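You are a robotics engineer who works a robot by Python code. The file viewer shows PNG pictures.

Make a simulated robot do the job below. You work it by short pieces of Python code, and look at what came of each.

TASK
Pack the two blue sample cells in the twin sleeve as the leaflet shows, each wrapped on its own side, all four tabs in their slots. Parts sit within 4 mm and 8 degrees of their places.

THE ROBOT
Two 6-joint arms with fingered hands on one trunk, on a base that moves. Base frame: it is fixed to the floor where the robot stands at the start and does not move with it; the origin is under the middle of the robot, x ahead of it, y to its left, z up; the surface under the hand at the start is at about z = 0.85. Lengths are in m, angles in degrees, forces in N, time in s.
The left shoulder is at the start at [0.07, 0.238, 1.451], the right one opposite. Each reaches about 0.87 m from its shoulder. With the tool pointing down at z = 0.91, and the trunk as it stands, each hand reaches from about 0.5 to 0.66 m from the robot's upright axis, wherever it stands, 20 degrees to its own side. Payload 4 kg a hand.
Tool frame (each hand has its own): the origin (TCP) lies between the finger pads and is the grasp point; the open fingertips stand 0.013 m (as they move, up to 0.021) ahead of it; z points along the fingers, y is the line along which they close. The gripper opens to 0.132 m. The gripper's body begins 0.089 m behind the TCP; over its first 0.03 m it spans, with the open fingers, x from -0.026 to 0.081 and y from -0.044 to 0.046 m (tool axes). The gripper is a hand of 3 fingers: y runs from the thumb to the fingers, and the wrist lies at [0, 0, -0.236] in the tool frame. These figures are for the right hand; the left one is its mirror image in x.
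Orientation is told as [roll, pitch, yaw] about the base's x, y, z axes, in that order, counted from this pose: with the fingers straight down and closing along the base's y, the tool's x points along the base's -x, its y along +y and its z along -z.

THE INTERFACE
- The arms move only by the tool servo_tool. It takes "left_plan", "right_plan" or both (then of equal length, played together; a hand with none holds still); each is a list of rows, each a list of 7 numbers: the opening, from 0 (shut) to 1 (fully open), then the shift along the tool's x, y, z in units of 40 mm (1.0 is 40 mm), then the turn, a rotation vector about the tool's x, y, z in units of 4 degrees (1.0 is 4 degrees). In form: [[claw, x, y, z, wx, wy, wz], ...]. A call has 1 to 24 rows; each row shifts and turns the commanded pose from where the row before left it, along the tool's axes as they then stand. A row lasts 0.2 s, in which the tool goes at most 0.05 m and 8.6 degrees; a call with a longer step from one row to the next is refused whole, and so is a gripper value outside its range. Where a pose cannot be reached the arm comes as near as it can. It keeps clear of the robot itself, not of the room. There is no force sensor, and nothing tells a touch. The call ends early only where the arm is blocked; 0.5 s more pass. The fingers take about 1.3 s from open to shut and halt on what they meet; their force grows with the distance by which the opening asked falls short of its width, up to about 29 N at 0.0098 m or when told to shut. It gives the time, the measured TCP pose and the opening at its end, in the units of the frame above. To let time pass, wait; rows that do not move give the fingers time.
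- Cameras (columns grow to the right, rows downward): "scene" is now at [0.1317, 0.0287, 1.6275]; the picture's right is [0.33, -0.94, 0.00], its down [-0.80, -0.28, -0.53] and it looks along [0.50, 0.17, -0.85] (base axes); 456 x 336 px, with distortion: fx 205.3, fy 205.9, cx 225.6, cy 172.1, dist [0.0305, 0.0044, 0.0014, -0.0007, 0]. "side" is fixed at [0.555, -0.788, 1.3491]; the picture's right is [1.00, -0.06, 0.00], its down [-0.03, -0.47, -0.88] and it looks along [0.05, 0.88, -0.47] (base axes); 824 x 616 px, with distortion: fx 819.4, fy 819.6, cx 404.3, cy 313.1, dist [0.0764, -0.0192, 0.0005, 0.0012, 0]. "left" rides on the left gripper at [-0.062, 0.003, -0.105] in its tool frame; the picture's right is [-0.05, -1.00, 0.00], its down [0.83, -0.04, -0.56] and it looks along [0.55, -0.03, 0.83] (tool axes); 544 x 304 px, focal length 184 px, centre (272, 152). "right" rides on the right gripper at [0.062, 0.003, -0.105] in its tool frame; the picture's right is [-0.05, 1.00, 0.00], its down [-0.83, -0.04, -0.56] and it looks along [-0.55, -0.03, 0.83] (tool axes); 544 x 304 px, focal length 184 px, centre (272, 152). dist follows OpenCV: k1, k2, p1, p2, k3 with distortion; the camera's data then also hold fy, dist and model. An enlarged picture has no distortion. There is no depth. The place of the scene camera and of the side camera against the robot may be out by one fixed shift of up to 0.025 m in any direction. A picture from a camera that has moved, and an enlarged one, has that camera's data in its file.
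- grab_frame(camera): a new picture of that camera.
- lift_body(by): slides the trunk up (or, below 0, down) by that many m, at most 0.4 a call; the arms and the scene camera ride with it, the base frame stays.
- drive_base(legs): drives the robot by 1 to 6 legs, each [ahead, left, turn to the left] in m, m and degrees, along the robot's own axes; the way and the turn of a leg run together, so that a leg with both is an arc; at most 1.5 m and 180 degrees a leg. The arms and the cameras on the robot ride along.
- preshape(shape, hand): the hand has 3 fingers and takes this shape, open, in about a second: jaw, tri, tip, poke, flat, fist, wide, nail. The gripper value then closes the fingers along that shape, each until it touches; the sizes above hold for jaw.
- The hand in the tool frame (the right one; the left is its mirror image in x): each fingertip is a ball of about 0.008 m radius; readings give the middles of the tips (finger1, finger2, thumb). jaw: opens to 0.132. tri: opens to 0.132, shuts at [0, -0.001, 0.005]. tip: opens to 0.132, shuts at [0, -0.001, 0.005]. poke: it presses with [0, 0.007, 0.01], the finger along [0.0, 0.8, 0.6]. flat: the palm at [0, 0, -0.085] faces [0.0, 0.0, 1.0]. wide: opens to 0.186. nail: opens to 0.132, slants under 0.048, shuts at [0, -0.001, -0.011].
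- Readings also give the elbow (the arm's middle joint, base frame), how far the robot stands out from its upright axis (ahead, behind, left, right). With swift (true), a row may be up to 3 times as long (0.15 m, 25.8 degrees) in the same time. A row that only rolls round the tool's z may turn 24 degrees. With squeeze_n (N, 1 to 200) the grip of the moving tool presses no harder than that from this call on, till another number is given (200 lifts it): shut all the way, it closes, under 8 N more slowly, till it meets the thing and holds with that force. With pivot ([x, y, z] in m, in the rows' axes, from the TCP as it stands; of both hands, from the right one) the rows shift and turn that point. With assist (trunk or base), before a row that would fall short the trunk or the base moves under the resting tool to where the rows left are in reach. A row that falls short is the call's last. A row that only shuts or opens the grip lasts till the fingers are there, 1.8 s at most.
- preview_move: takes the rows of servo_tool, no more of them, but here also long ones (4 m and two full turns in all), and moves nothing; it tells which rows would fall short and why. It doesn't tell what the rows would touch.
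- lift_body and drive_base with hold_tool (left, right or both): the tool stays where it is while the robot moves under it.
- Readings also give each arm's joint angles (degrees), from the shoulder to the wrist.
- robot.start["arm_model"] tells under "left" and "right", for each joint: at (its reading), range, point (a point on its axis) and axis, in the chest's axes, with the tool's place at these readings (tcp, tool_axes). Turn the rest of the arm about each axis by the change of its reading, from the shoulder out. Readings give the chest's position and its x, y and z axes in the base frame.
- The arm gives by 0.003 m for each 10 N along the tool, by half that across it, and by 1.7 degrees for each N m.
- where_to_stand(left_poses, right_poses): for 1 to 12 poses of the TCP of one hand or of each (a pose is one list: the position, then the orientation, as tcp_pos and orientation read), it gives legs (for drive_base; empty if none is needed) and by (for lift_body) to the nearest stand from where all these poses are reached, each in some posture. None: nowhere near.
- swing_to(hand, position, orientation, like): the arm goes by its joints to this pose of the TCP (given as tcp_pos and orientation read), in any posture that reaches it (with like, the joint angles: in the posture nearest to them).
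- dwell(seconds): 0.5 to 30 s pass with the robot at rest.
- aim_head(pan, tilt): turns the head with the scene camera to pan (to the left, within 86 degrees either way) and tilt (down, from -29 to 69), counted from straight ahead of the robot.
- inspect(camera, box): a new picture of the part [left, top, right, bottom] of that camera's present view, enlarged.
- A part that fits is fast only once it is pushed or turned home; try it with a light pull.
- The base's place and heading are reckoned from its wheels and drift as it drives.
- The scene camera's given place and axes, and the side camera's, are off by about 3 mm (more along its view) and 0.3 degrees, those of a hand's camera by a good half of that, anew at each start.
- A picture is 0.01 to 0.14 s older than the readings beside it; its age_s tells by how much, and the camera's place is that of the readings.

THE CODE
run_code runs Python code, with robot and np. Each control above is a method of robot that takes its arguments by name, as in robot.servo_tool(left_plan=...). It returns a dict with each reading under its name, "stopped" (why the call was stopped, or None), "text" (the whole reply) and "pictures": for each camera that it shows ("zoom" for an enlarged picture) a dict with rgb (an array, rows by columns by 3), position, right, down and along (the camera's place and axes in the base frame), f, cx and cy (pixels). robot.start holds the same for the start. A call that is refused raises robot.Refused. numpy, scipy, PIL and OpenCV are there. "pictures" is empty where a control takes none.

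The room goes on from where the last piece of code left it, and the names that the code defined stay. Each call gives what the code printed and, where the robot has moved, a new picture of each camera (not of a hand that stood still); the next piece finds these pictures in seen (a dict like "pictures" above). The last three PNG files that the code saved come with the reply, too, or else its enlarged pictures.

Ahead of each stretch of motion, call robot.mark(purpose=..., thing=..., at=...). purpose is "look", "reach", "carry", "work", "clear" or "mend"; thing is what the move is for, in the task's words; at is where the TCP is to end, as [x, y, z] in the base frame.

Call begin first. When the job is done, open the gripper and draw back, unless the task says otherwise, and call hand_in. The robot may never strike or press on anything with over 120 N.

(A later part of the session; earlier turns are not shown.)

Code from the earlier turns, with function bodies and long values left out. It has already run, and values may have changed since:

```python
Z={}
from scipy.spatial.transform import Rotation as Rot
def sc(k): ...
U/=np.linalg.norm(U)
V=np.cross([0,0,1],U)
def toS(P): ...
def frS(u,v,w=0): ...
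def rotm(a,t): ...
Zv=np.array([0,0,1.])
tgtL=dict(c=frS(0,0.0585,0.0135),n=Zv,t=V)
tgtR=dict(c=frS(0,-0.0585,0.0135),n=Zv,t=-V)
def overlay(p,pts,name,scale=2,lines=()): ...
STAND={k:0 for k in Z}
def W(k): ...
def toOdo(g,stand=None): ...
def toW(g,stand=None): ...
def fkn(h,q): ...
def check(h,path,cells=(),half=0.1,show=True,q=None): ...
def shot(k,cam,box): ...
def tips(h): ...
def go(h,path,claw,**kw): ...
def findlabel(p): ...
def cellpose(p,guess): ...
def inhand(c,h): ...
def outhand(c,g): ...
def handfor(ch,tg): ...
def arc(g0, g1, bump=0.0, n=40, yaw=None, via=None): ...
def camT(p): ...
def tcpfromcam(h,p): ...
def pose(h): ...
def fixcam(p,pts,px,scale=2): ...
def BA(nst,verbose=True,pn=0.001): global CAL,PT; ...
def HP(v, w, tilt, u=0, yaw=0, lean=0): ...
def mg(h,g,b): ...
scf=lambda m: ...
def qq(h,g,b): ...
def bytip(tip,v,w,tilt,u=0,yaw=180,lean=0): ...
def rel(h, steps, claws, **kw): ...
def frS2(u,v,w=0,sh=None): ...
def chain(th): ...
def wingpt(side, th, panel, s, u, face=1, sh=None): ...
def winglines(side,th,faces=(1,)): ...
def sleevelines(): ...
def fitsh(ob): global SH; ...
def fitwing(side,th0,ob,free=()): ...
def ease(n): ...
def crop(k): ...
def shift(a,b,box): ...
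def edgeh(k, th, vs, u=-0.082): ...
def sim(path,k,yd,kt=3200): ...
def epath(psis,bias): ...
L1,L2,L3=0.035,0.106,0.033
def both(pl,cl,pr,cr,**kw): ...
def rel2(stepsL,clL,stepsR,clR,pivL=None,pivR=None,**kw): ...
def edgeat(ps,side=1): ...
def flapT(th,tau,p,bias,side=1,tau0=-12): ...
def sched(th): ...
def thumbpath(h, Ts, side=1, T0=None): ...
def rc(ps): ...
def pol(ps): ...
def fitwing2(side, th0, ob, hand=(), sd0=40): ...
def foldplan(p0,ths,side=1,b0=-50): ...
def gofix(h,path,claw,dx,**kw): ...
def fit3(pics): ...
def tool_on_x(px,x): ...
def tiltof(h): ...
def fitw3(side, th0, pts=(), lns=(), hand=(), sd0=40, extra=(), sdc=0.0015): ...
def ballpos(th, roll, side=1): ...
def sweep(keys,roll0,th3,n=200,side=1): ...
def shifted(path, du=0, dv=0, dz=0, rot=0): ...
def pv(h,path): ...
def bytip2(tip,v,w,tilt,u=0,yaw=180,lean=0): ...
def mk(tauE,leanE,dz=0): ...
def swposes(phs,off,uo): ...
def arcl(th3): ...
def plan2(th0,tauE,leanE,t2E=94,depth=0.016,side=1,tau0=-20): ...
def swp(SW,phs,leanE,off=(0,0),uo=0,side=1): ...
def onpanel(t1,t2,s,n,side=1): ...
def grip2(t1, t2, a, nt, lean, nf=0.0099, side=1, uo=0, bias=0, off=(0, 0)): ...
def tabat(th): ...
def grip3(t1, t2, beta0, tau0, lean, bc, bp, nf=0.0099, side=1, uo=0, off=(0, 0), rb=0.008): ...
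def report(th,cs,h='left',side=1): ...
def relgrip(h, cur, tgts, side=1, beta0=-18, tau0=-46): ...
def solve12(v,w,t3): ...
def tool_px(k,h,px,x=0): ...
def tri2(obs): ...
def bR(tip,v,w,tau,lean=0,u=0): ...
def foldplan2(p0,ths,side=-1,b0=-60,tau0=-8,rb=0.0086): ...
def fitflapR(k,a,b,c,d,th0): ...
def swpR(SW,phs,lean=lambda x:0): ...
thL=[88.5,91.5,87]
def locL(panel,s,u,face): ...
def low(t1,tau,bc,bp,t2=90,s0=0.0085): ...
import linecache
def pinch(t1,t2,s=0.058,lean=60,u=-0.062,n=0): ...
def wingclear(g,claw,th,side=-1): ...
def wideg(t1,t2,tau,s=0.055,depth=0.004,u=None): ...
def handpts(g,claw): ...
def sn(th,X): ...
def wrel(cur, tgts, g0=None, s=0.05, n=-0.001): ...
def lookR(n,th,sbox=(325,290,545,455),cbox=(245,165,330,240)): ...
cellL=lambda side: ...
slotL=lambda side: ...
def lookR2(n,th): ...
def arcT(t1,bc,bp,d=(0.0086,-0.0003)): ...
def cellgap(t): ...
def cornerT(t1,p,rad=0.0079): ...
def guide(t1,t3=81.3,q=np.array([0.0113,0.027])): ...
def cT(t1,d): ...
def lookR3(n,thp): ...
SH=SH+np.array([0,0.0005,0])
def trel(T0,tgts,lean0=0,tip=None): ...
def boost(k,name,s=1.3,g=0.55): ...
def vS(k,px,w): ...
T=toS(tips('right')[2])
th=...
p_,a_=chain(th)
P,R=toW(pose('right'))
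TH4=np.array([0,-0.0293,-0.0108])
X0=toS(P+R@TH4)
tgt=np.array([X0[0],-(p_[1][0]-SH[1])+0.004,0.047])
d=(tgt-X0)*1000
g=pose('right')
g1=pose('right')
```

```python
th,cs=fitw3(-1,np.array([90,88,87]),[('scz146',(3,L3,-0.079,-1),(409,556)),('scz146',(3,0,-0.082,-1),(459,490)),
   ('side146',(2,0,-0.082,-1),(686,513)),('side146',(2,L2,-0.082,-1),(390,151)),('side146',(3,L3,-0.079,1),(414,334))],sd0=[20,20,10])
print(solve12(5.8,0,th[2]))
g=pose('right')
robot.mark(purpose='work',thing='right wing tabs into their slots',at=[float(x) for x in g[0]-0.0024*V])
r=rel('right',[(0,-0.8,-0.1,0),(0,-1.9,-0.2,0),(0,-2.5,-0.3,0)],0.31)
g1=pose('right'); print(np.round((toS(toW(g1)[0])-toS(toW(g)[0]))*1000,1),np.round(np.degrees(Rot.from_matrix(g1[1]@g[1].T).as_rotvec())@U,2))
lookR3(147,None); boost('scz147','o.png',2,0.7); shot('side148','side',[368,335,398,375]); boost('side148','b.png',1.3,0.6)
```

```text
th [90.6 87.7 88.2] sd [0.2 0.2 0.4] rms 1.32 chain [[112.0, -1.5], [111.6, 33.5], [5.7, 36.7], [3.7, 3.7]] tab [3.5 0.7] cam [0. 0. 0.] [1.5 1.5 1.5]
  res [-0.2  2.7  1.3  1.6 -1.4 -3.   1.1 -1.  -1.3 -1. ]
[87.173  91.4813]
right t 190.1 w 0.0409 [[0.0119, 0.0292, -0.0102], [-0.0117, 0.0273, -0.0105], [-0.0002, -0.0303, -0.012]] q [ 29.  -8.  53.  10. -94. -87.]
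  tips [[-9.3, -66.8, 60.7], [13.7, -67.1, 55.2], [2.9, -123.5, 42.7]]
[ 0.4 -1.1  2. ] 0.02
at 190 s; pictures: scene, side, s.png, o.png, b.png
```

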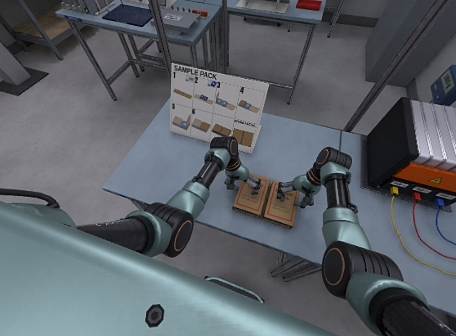

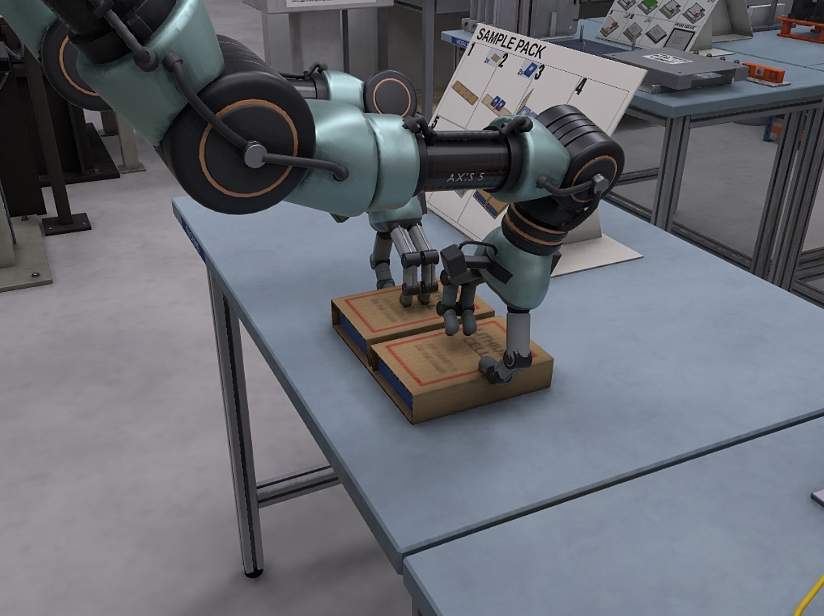

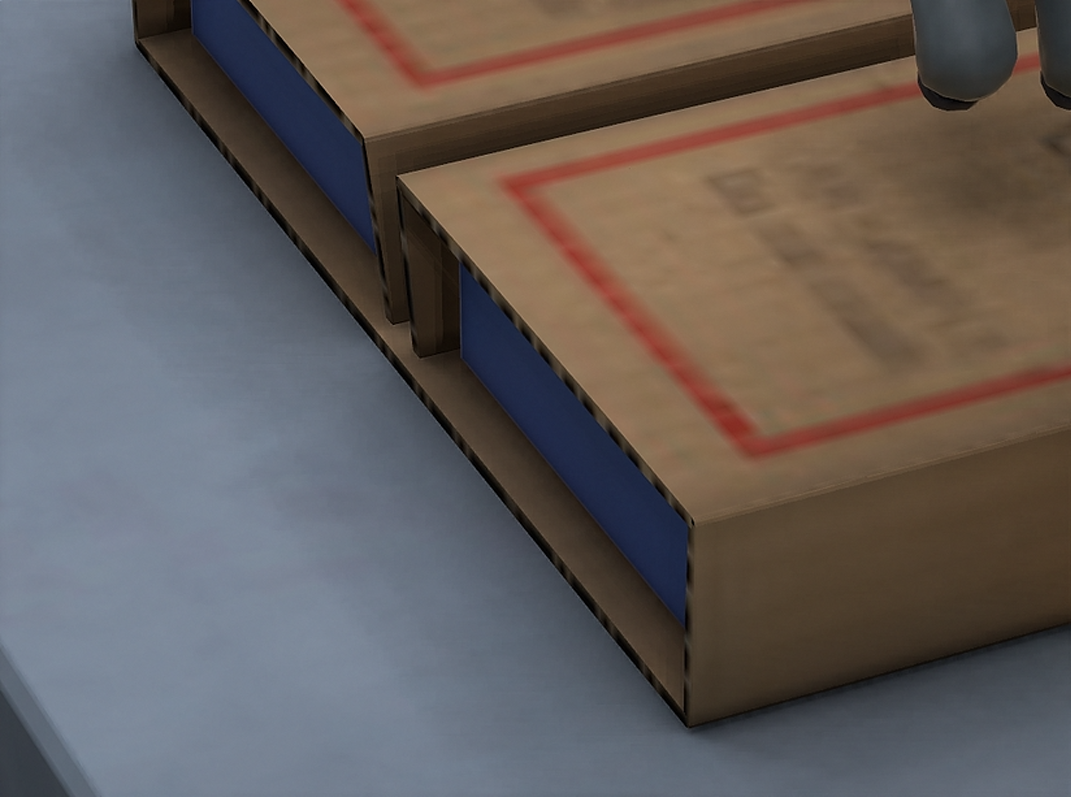

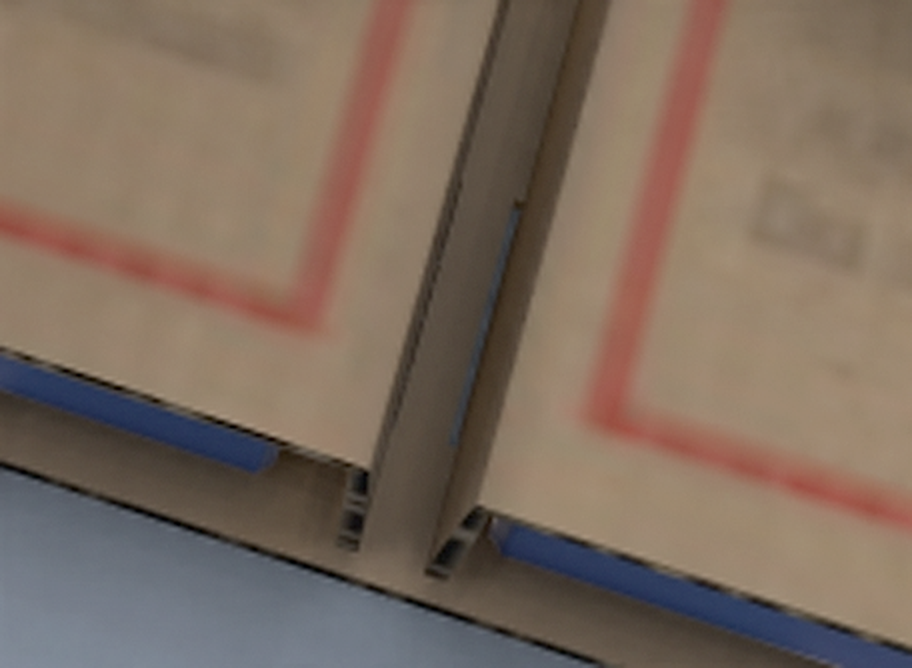

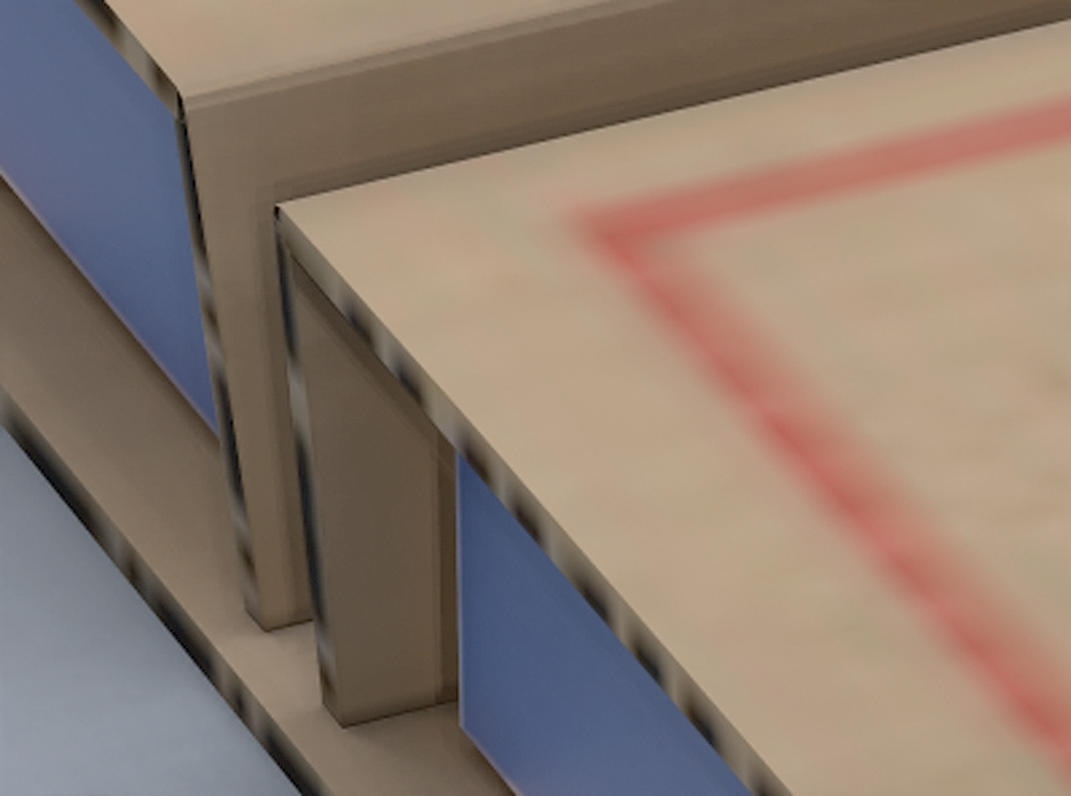

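```python
th,cs=fitw3(-1,np.array([87,93,87]),[('scz147',(3,L3,-0.079,-1),(426,571)),('scz147',(3,0,-0.082,-1),(478,505)),
   ('side147',(2,0,-0.082,-1),(694,524)),('side147',(2,L2,-0.082,-1),(397,175)),('side147',(3,L3,-0.079,1),(420,357))],sd0=[20,20,10])
shot('scz149','scene',[262,186,274,200]); boost('scz149','b.png',2,0.6)
overlay(W('scz147'),[],'o.png',2,winglines(-1,th,(-1,))+slotL(-1)+winglines(1,thL,(-1,)))
P,R=toW(pose('right')); print('tau',-np.degrees(np.arctan2(R[:,2]@V,-R[2,2])),'lean',np.degrees(np.arcsin(R[:,2]@U)))
TH4=np.array([0,-0.0293,-0.0115]); FI4=np.array([-0.012,0.0278,-0.0105])
for v in(0.1235,0.120,0.112):
  for ta,w in[(-9,0.045),(-5,0.044),(-3,0.044)]:
    print(v,ta,[(le,pv('right',[bR(TH4,v,w-0.004,ta,le)]),np.round(toS(toW(bR(TH4,v,w,ta,le))[0]+toW(bR(TH4,v,w,ta,le))[1]@FI4)*1000,1).tolist()) for le in(-14,-20)])
```

```text
th [86.5 93.4 86.2] sd [0.2 0.2 0.4] rms 1.57 chain [[112.0, -1.5], [114.2, 33.4], [8.2, 33.6], [5.9, 0.7]] tab [ 5.7 -2.3] cam [0. 0. 0.] [1.5 1.5 1.5]
  res [-0.1  2.4  2.   2.3 -1.7 -4.1  0.7 -1.  -1.4 -1. ]
tau -16.611639440456422 lean -13.322227579260893
0.1235 -9 [(-14, 'ok', [11.4, -66.5, 50.1]), (-20, 'ok', [10.9, -66.3, 49.0])]
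0.1235 -5 [(-14, 'ok', [11.4, -66.3, 45.1]), (-20, 'ok', [10.9, -66.2, 44.0])]
0.1235 -3 [(-14, 'ok', [11.4, -66.3, 43.1]), (-20, 'ok', [10.9, -66.2, 42.0])]
0.12 -9 [(-14, 'ok', [11.4, -63.0, 50.1]), (-20, 'ok', [10.9, -62.8, 49.0])]
0.12 -5 [(-14, 'ok', [11.4, -62.8, 45.1]), (-20, 'ok', [10.9, -62.7, 44.0])]
0.12 -3 [(-14, 'ok', [11.4, -62.8, 43.1]), (-20, 'ok', [10.9, -62.7, 42.0])]
0.112 -9 [(-14, 'ok', [11.4, -55.0, 50.1]), (-20, 'ok', [10.9, -54.8, 49.0])]
0.112 -5 [(-14, 'ok', [11.4, -54.8, 45.1]), (-20, 'ok', [10.9, -54.7, 44.0])]
0.112 -3 [(-14, 'ok', [11.4, -54.8, 43.1]), (-20, 'ok', [10.9, -54.7, 42.0])]
at 190 s; pictures: scene, side, b.png, o.png
```

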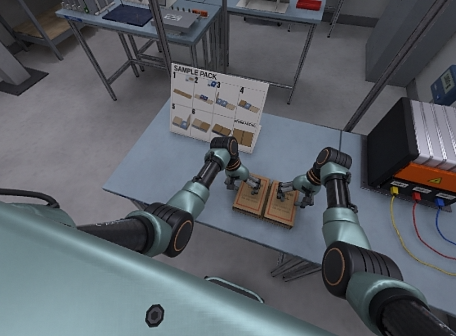

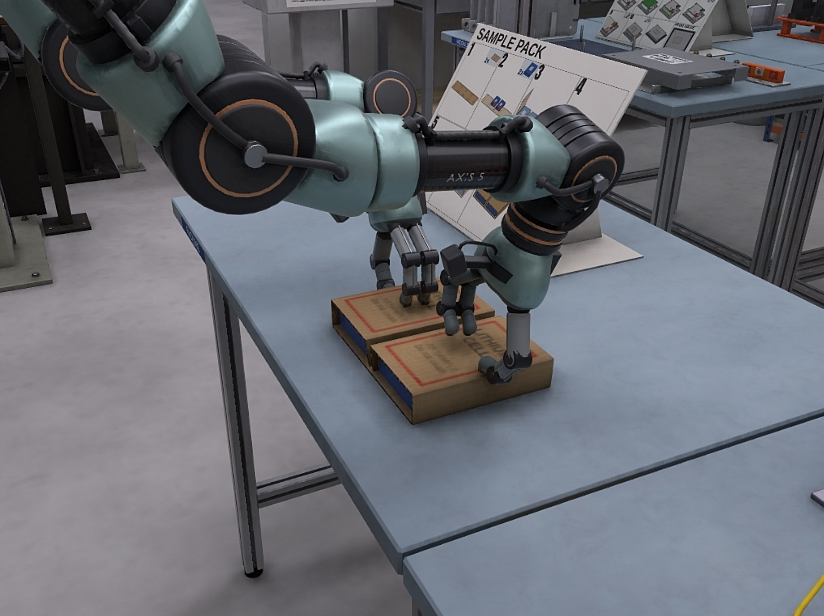

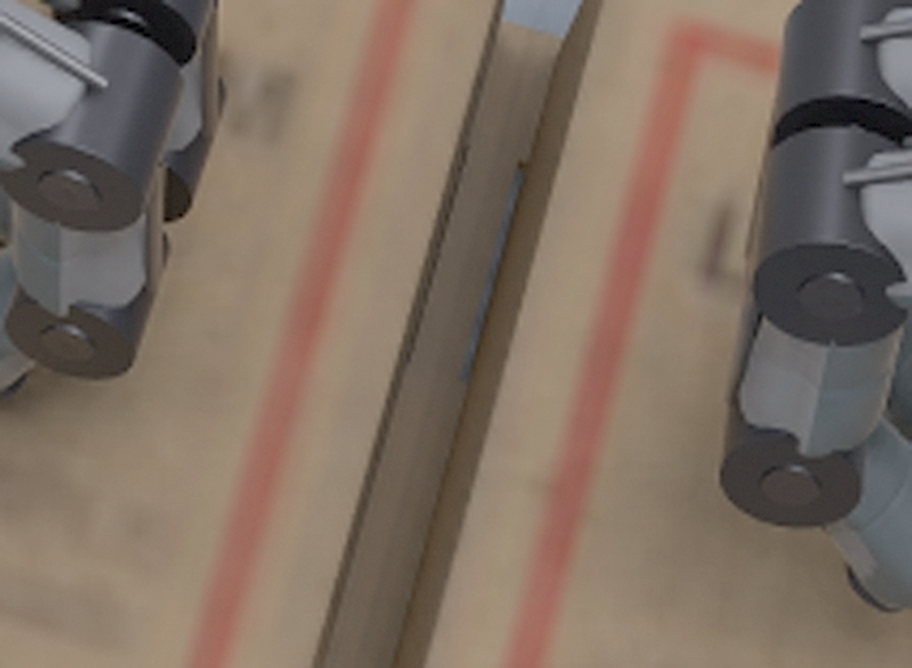

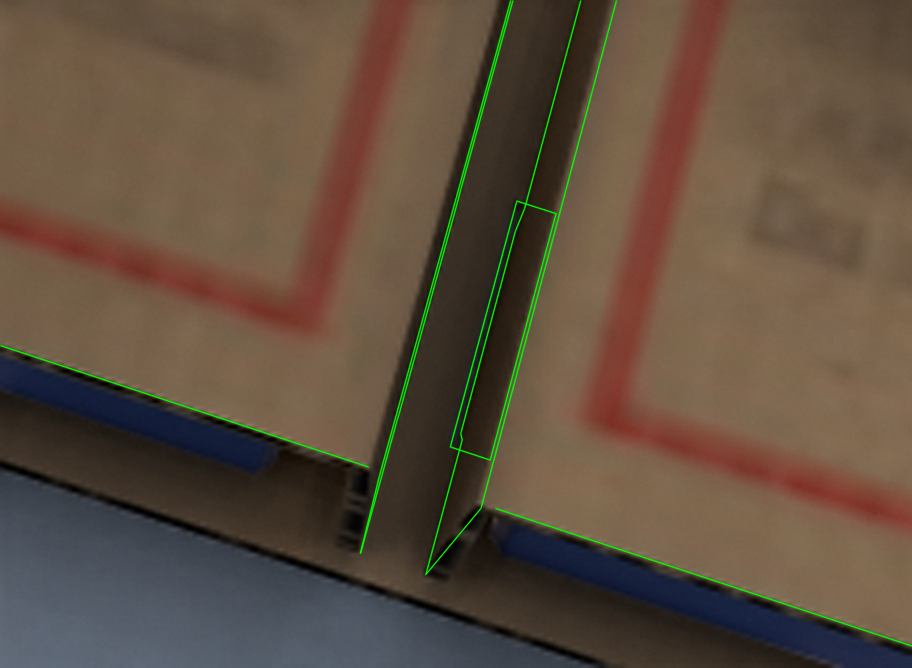

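```python
g=pose('right'); T=toS(tips('right')[2])
robot.mark(purpose='work',thing='press right wing tabs home',at=[float(x) for x in g[0]+0.004*V-0.004*Zv])
r=rel('right',[(0,0.8,0.2,-1.5),(0,2.0,1.2,-5),(0,2.8,2.8,-9),(0,3.1,4.2,-12),(0,3.1,4.4,-13)],0.31,piv=T)
g1=pose('right'); print(np.round((toS(toW(g1)[0])-toS(toW(g)[0]))*1000,1),np.round(np.degrees(Rot.from_matrix(g1[1]@g[1].T).as_rotvec())@U,2))
lookR3(150,None); boost('scz150','o.png',2,0.7); shot('side151','side',[368,335,398,375]); boost('side151','b.png',1.3,0.6)
```

```text
right t 191.6 w 0.0452 [[0.0119, 0.0292, -0.0102], [-0.0117, 0.0273, -0.0105], [0.0004, -0.0326, -0.0109]] q [ 30. -14.  50.  -6. -94. -82.]
  tips [[-8.1, -64.6, 48.8], [14.9, -66.2, 43.6], [3.1, -126.1, 42.7]]
[ 1.1 -1.8 -6. ] -12.78
at 192 s; pictures: scene, right, side, s.png, o.png, b.png
```

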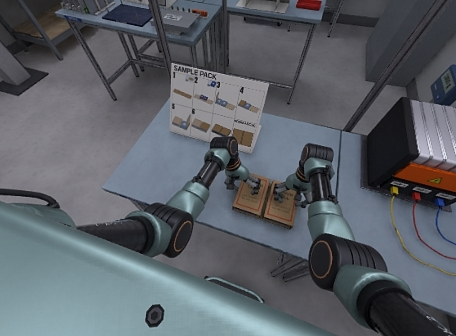

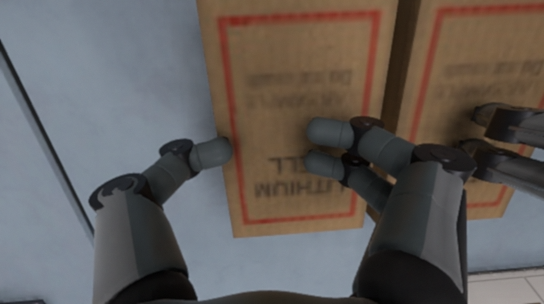

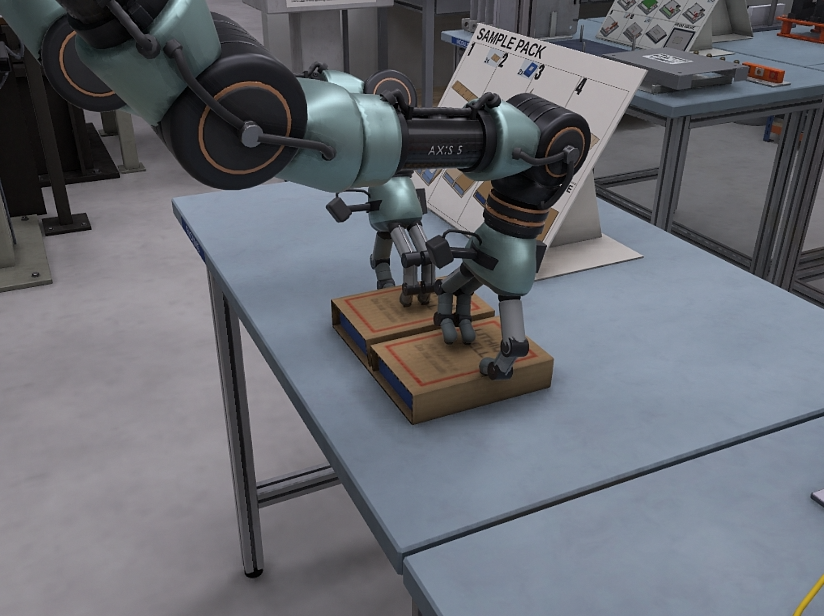

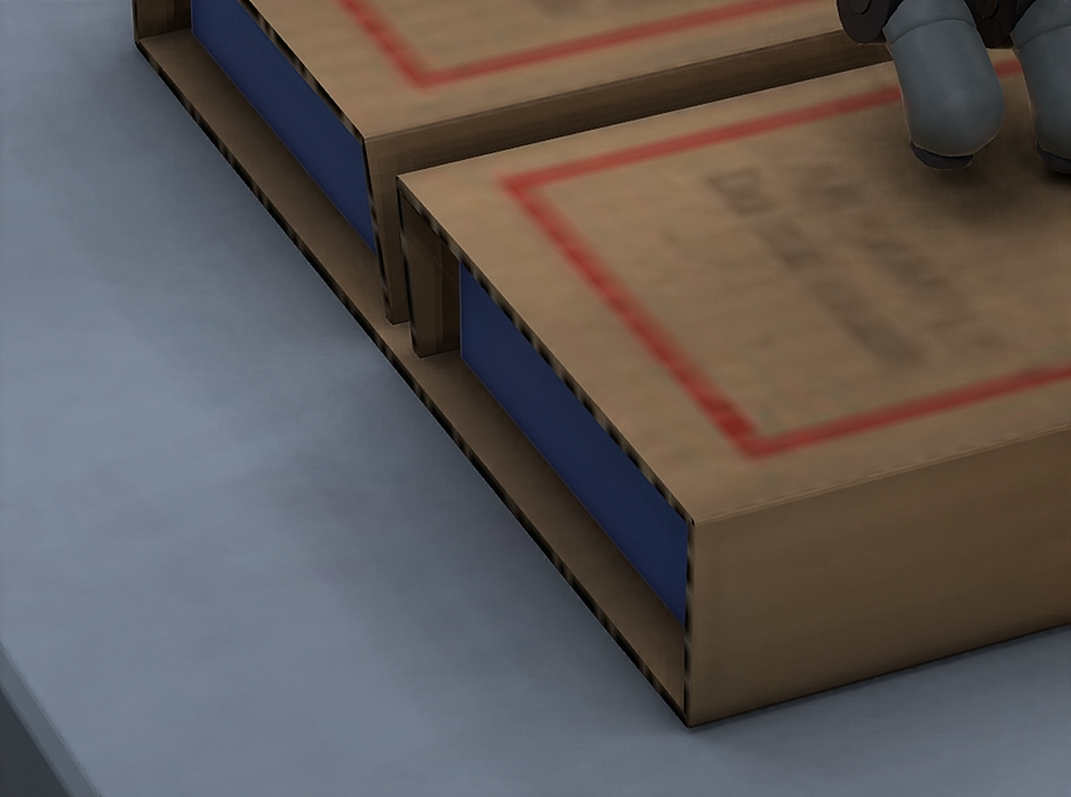

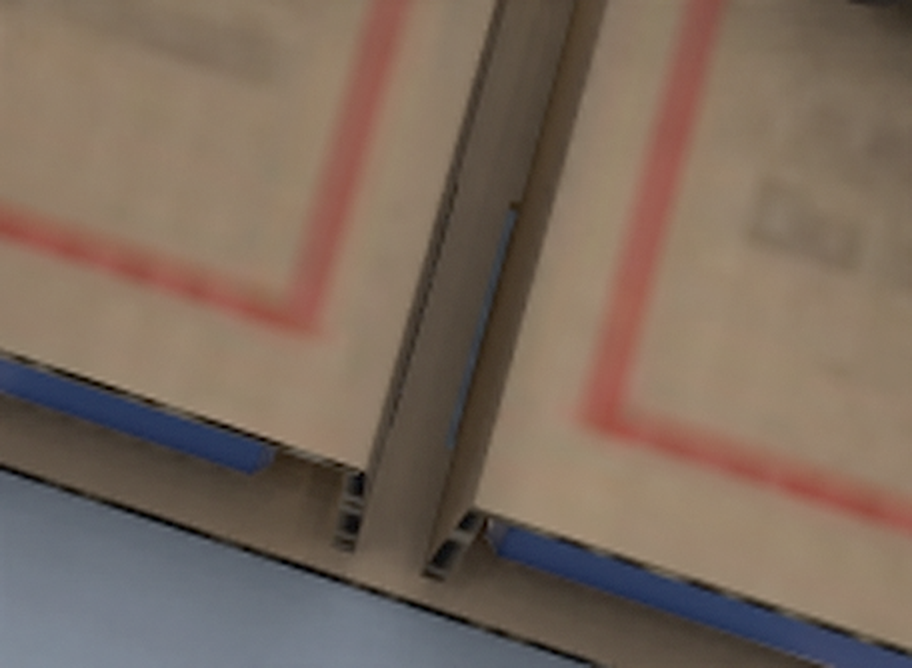

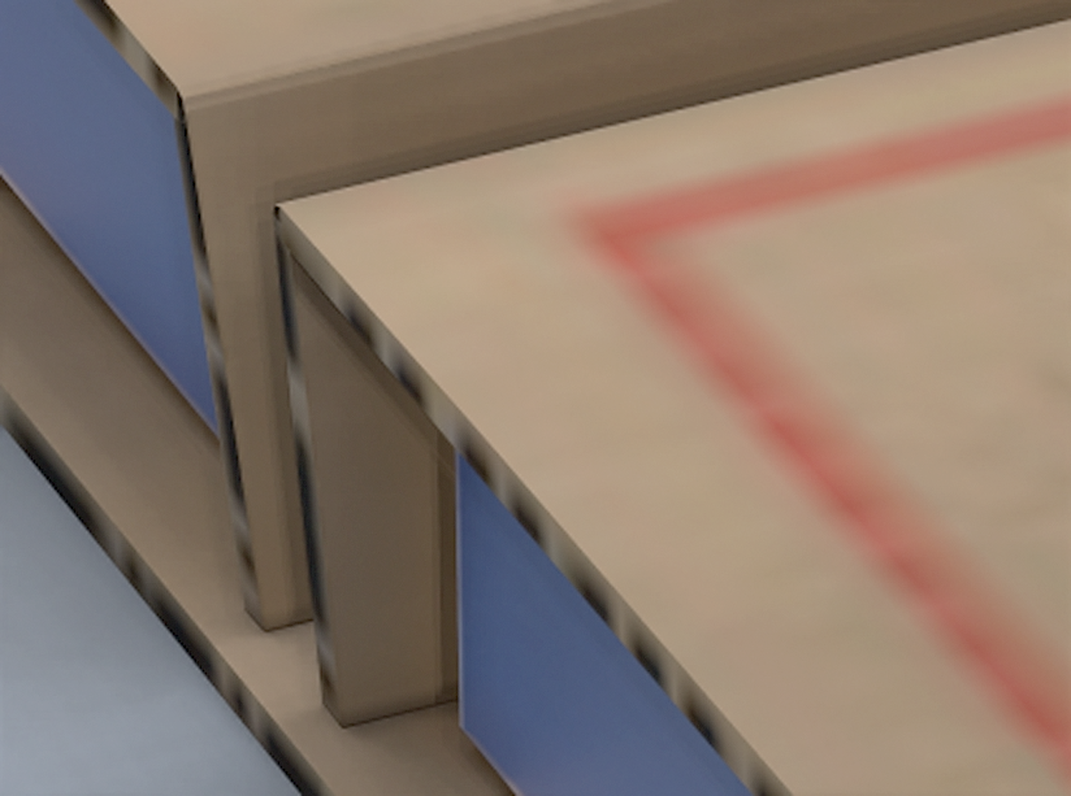

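```python
prof=np.array([0.03,0.10,0.23,0.42,0.62,0.80,0.93,1.0])
sL=[(-10*f,3+65*f,1+130*f,0) for f in prof]; sR=[(-10*f,-1-75*f,2+120*f,12*f) for f in prof]
cL=[0.42,0.43,0.5,0.62,0.75,0.88,1,1]; cR=[0.31,0.31,0.42,0.57,0.72,0.87,1,1]
def mk(h,steps):
    gw=toW(pose(h)); return [toOdo((gw[0]+(du*U+dv*V+dw*Zv)/1000,rotm(U,np.radians(dt))@gw[1])) for du,dv,dw,dt in steps]
pl,pr=mk('left',sL),mk('right',sR); okl,okr=pv('left',pl),pv('right',pr); print(okl,okr)
check('left',pl[-1:]); check('right',pr[-1:])
if okl==okr=='ok':
    robot.mark(purpose='clear',thing='packed twin sleeve',at=[float(x) for x in pr[-1][0]])
    r=both(pl,cL,pr,cR)
    shot('side152','side',[320,270,570,440]); overlay(W('side152'),[],'s.png',1.3,[])
    shot('sc152','scene',[225,168,305,238]); overlay(W('sc152'),[],'b.png',2,[])
    shot('scz152','scene',[254,203,272,219]); boost('scz152','o.png',2,0.7)
```

```text
ok ('7, 8', 'joint 5 at its end (1 is at the shoulder)', '0.013')
[ -8 142 155] [  18    0   89   25 -110  -82] 5  {'table': 0.223, 'leaf': 0.253, 'fing': 0.104}
[  -9 -169  156] [  26   -1   80   17 -118  -85] -3  {'table': 0.226, 'leaf': 0.389, 'fing': 0.116}
at 192 s; pictures: scene, side
```

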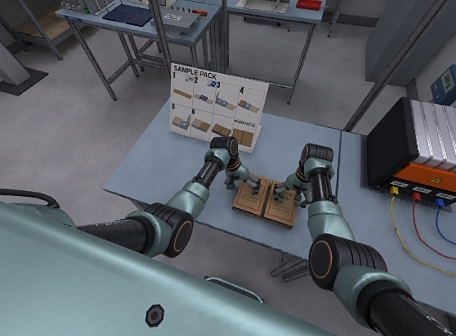

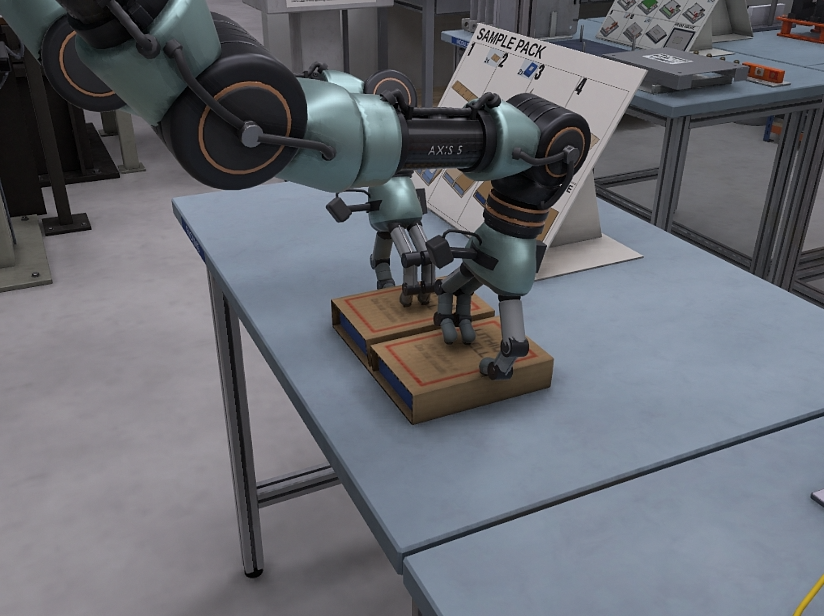

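```python
pr=[(P,rotm(V,np.radians(-13*f))@R) for (P,R),f in zip(mk('right',sR),prof)]
okl,okr=pv('left',pl),pv('right',pr); print(okl,okr); check('right',pr[-1:])
if okl==okr=='ok':
    robot.mark(purpose='clear',thing='packed twin sleeve',at=[float(x) for x in pr[-1][0]])
    r=both(pl,cL,pr,cR)
    shot('side152','side',[320,270,570,440]); overlay(W('side152'),[],'s.png',1.3,[])
    shot('sc152','scene',[225,168,305,238]); overlay(W('sc152'),[],'b.png',2,[])
    shot('scz152','scene',[254,203,272,219]); boost('scz152','o.png',2,0.7)
```

```text
ok ('1, 2, 3, 4, 5, 6, 7, 8', "the arm would meet the robot's body", '0.007')
[  -9 -169  156] [  17   -1   94   16 -111  -88] 4  {'table': 0.23, 'leaf': 0.407, 'fing': 0.119}
at 192 s; pictures: scene, side
```

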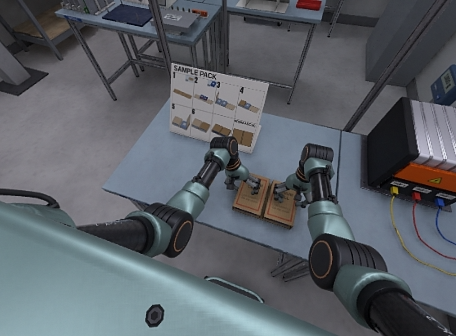

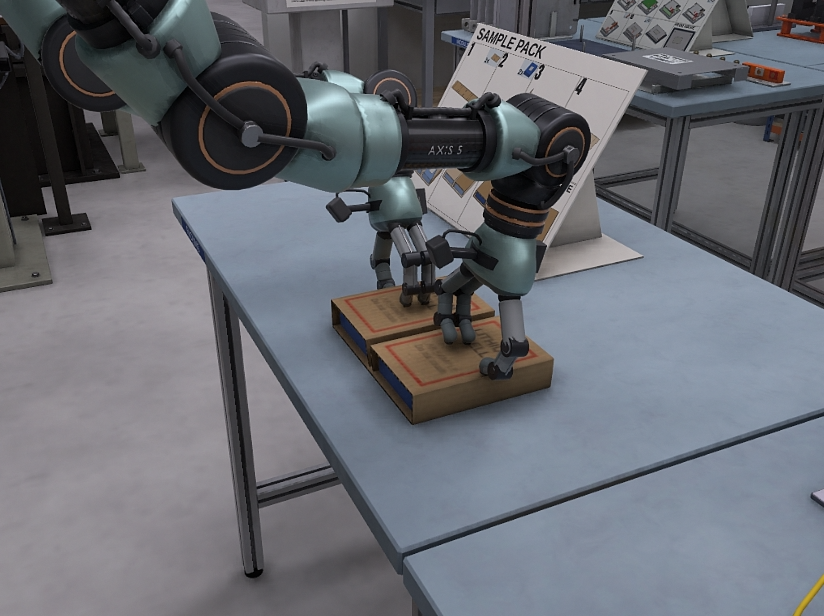

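```python
for up,out,ln,tl in[(100,85,-7,14),(90,95,-6,14),(85,90,-4,12),(80,90,0,12)]:
    sR=[(5*f,-1-out*f,2+up*f**0.8,tl*f**0.7) for f in prof]
    pr=[(P,rotm(V,np.radians(ln*f**2.5))@R) for (P,R),f in zip(mk('right',sR),prof)]
    okr=pv('right',pr); print(up,out,ln,okr)
    if okr=='ok': break
if okl==okr=='ok':
    robot.mark(purpose='clear',thing='packed twin sleeve',at=[float(x) for x in pr[-1][0]])
    r=both(pl,cL,pr,cR)
    shot('side152','side',[320,270,570,440]); overlay(W('side152'),[],'s.png',1.3,[])
    shot('sc152','scene',[225,168,305,238]); overlay(W('sc152'),[],'b.png',2,[])
    shot('scz152','scene',[254,203,272,219]); boost('scz152','o.png',2,0.7)
```

```text
100 85 -7 ok
left t 194.1 S [ -9.1 137.8 151.9] err [-1.1 -3.8 -3.3] w 0.1316 q [  18.   -1.   90.   24. -110.  -82.] [[-0.0119, 0.0734, 0.0053], [0.0115, 0.0744, 0.005], [-0.0004, -0.0754, 0.0044]]
  tips [[-21.1, 68.6, 177.1], [2.2, 67.3, 176.2], [-10.0, 205.2, 117.9]]
right t 194.1 S [   3.5 -178.1  136.2] err [-2.5  0.8 -0. ] w 0.1308 q [  22.    2.   82.   20. -110.  -88.] [[0.0117, 0.0749, 0.0048], [-0.0117, 0.0746, 0.0057], [0.0001, -0.0749, 0.0036]]
  tips [[-11.6, -106.3, 155.8], [11.5, -104.6, 152.5], [5.9, -248.3, 109.9]]
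at 194 s; pictures: scene, right, left, side, s.png, b.png, o.png
```

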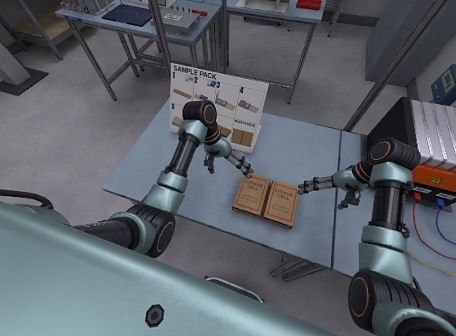

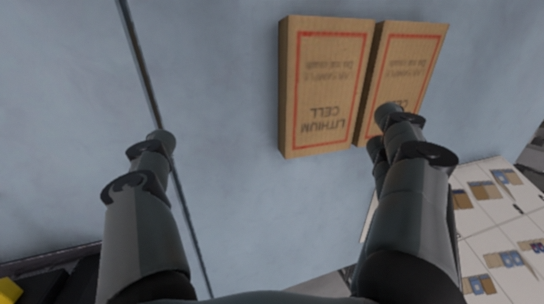

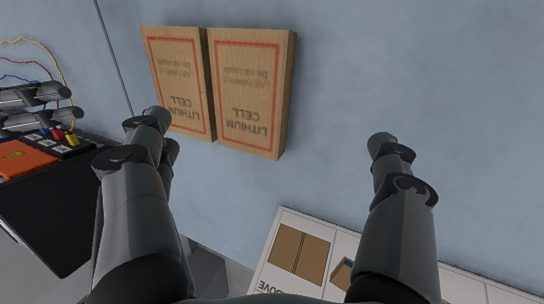

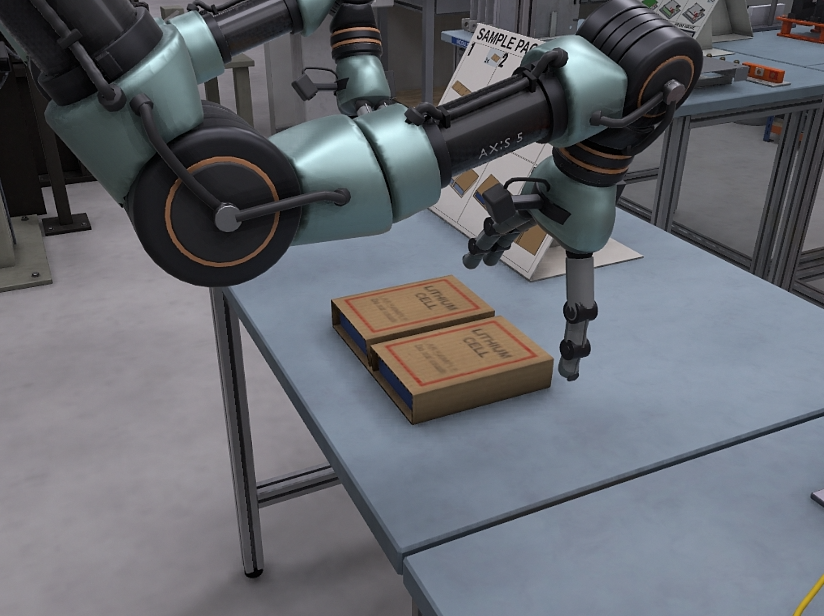

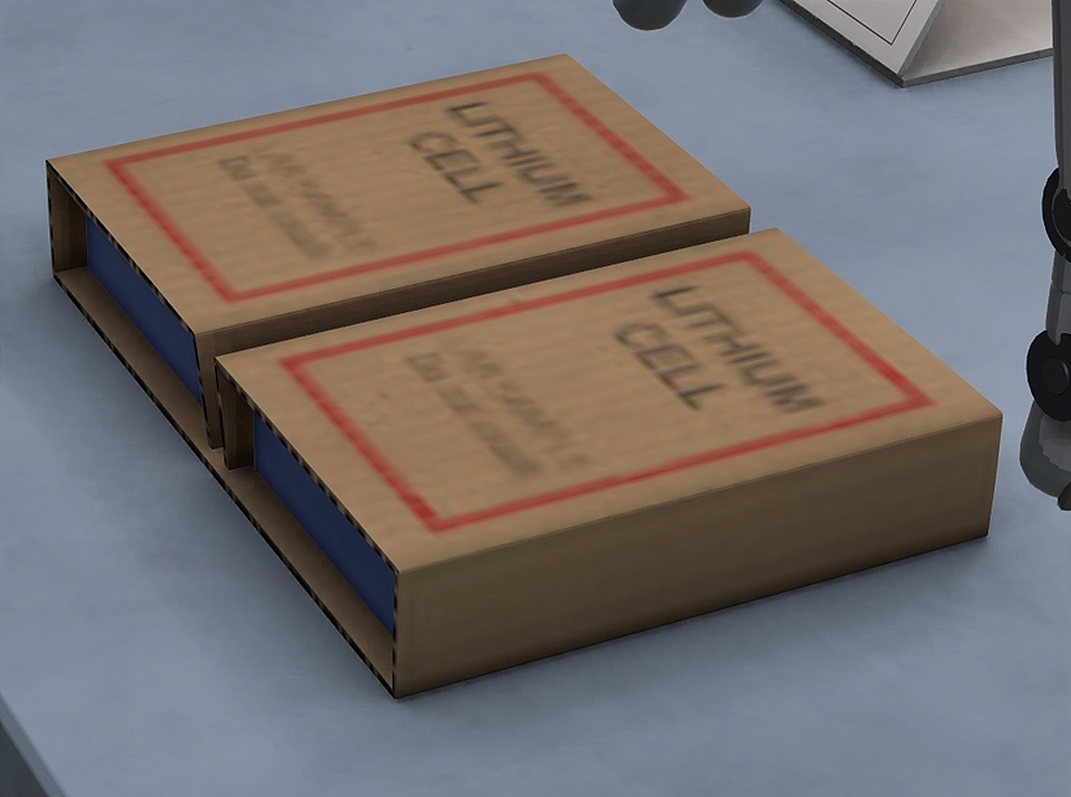

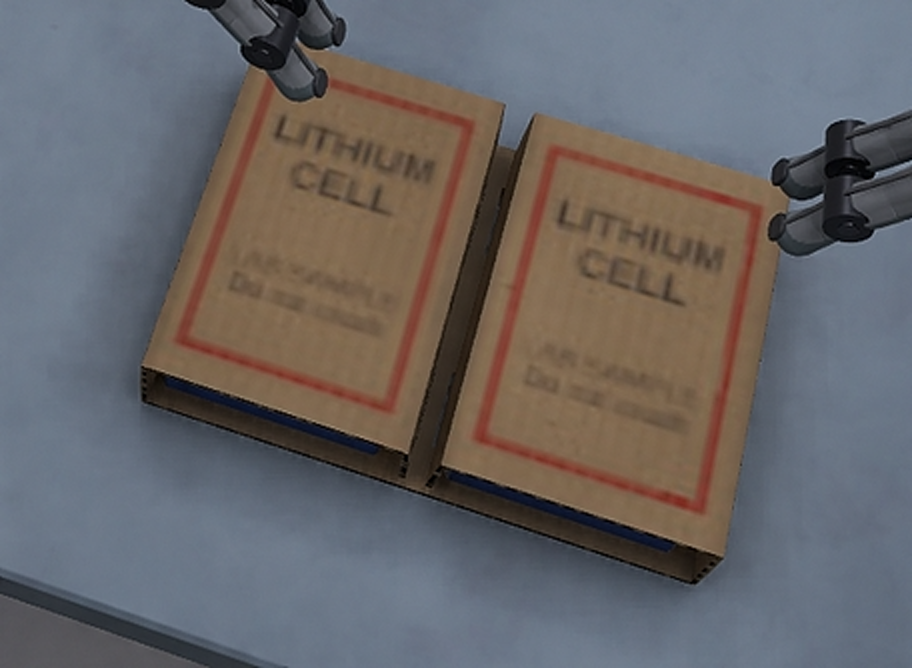

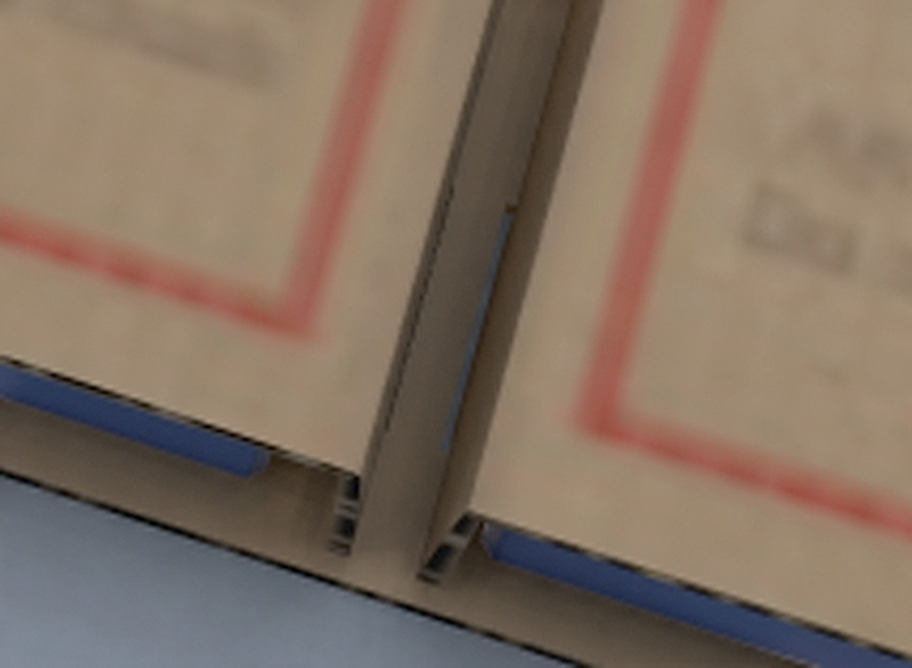

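```python
shot('sc153','scene',[234,201,270,219]); shot('sc154','scene',[259,211,293,231]); shot('side153','side',[325,295,425,430])
def bl(side,c=0.0589):
    a,b=c-0.0455,c+0.0455
    return [(frS2(-.074,side*a,0),frS2(-.074,side*b,0)),(frS2(-.074,side*a,0),frS2(-.074,side*a,.012)),(frS2(-.074,side*b,0),frS2(-.074,side*b,.012))]
edge=[(frS2(-.082,.112,0),frS2(-.082,-.112,0))]
for k,nm in(('sc153','s.png'),('sc154','b.png')):
    p=dict(W(k)); p['rgb']=(255*(p['rgb']/255.)**0.55).astype(np.uint8); overlay(p,[frS2(-.074,s*x,0) for s in(1,-1) for x in(.0134,.1044)]+[frS2(-.082,s*.112,0) for s in(1,-1)],nm,2,[])
p=dict(W('side153')); p['rgb']=(255*(p['rgb']/255.)**0.6).astype(np.uint8); overlay(p,[frS2(-.074,s*x,0) for s in(1,-1) for x in(.0134,.1044)]+[frS2(-.082,s*.112,0) for s in(1,-1)],'o.png',1.3,[])
```

```text
at 194 s; pictures: s.png, b.png, o.png
```

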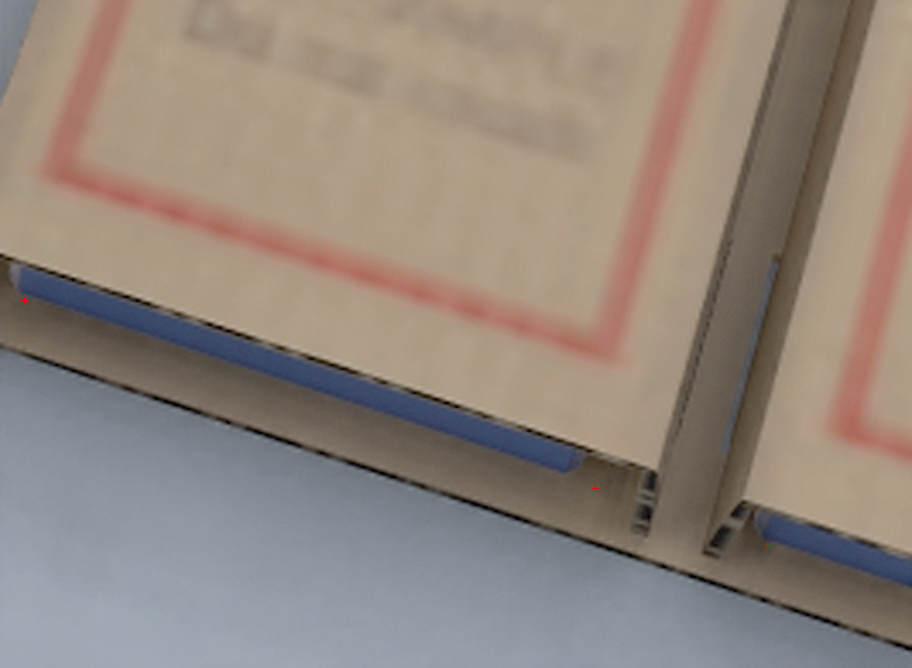

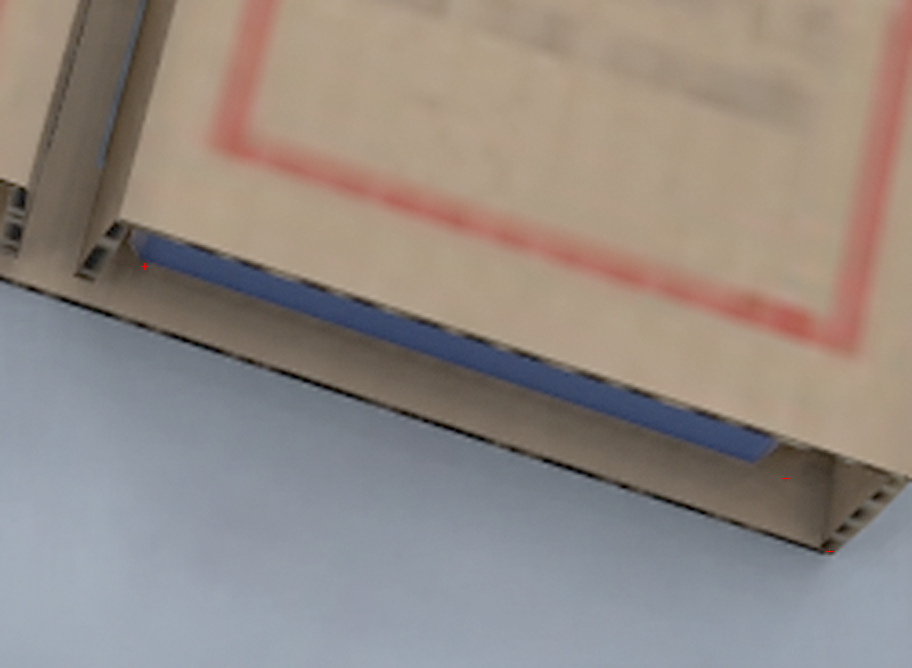

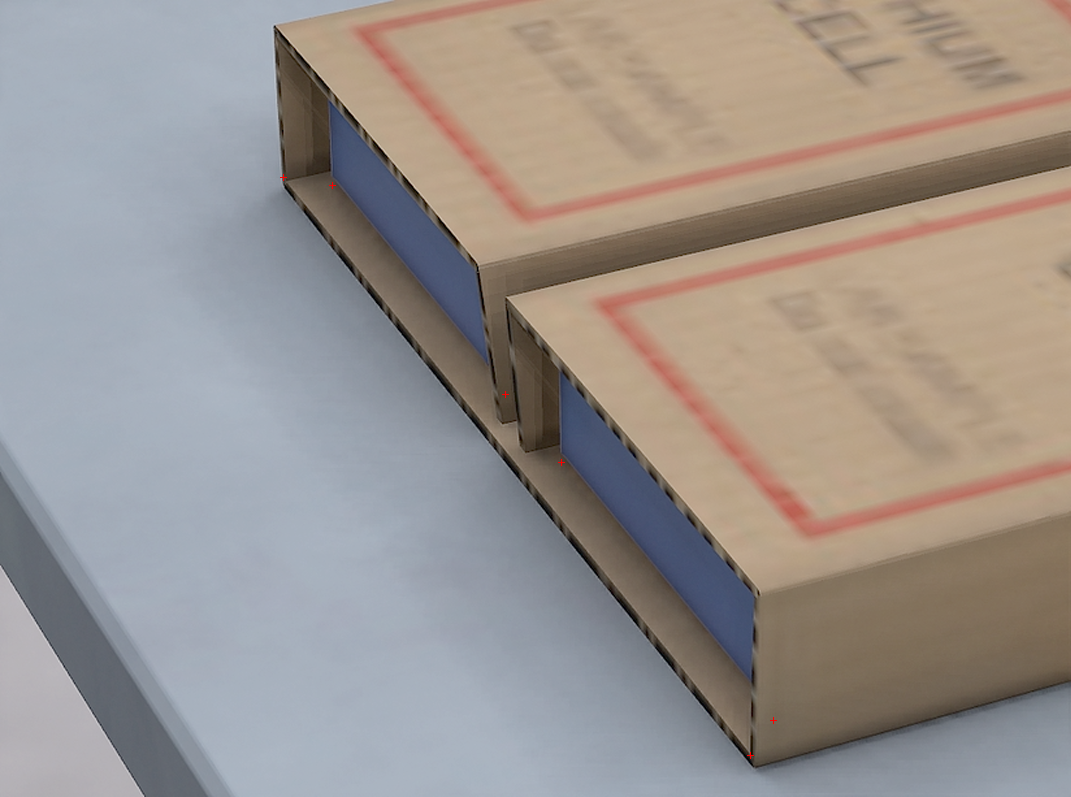

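```python
ks=sorted([k for k in linecache.cache if k.startswith('code')],key=lambda k:int(k[4:]))
print(toS(tgtL['c'])*1000,toS(tgtR['c'])*1000)
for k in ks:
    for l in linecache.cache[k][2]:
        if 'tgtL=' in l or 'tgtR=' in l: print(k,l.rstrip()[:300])
for k,nm in(('sc4','s.png'),('l5','b.png'),('side14','o.png')):
    print(k,Z[k]['rgb'].shape,STAND[k]); overlay(W(k),[frS(su*.074,s*x,w) for su in(1,-1) for s in(1,-1) for x in(abs(toS(tgtR['c'])[1])-.0455,abs(toS(tgtR['c'])[1])+.0455) for w in(0,.027)],nm,sc(k),[])
```

```text
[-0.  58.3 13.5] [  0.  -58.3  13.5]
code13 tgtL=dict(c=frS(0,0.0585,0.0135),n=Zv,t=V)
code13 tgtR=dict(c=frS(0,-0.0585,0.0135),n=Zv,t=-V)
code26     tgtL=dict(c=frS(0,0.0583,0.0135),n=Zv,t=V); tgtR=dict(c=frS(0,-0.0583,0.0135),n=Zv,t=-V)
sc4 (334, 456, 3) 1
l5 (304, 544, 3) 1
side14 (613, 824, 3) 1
at 194 s; pictures: s.png, b.png, o.png
```

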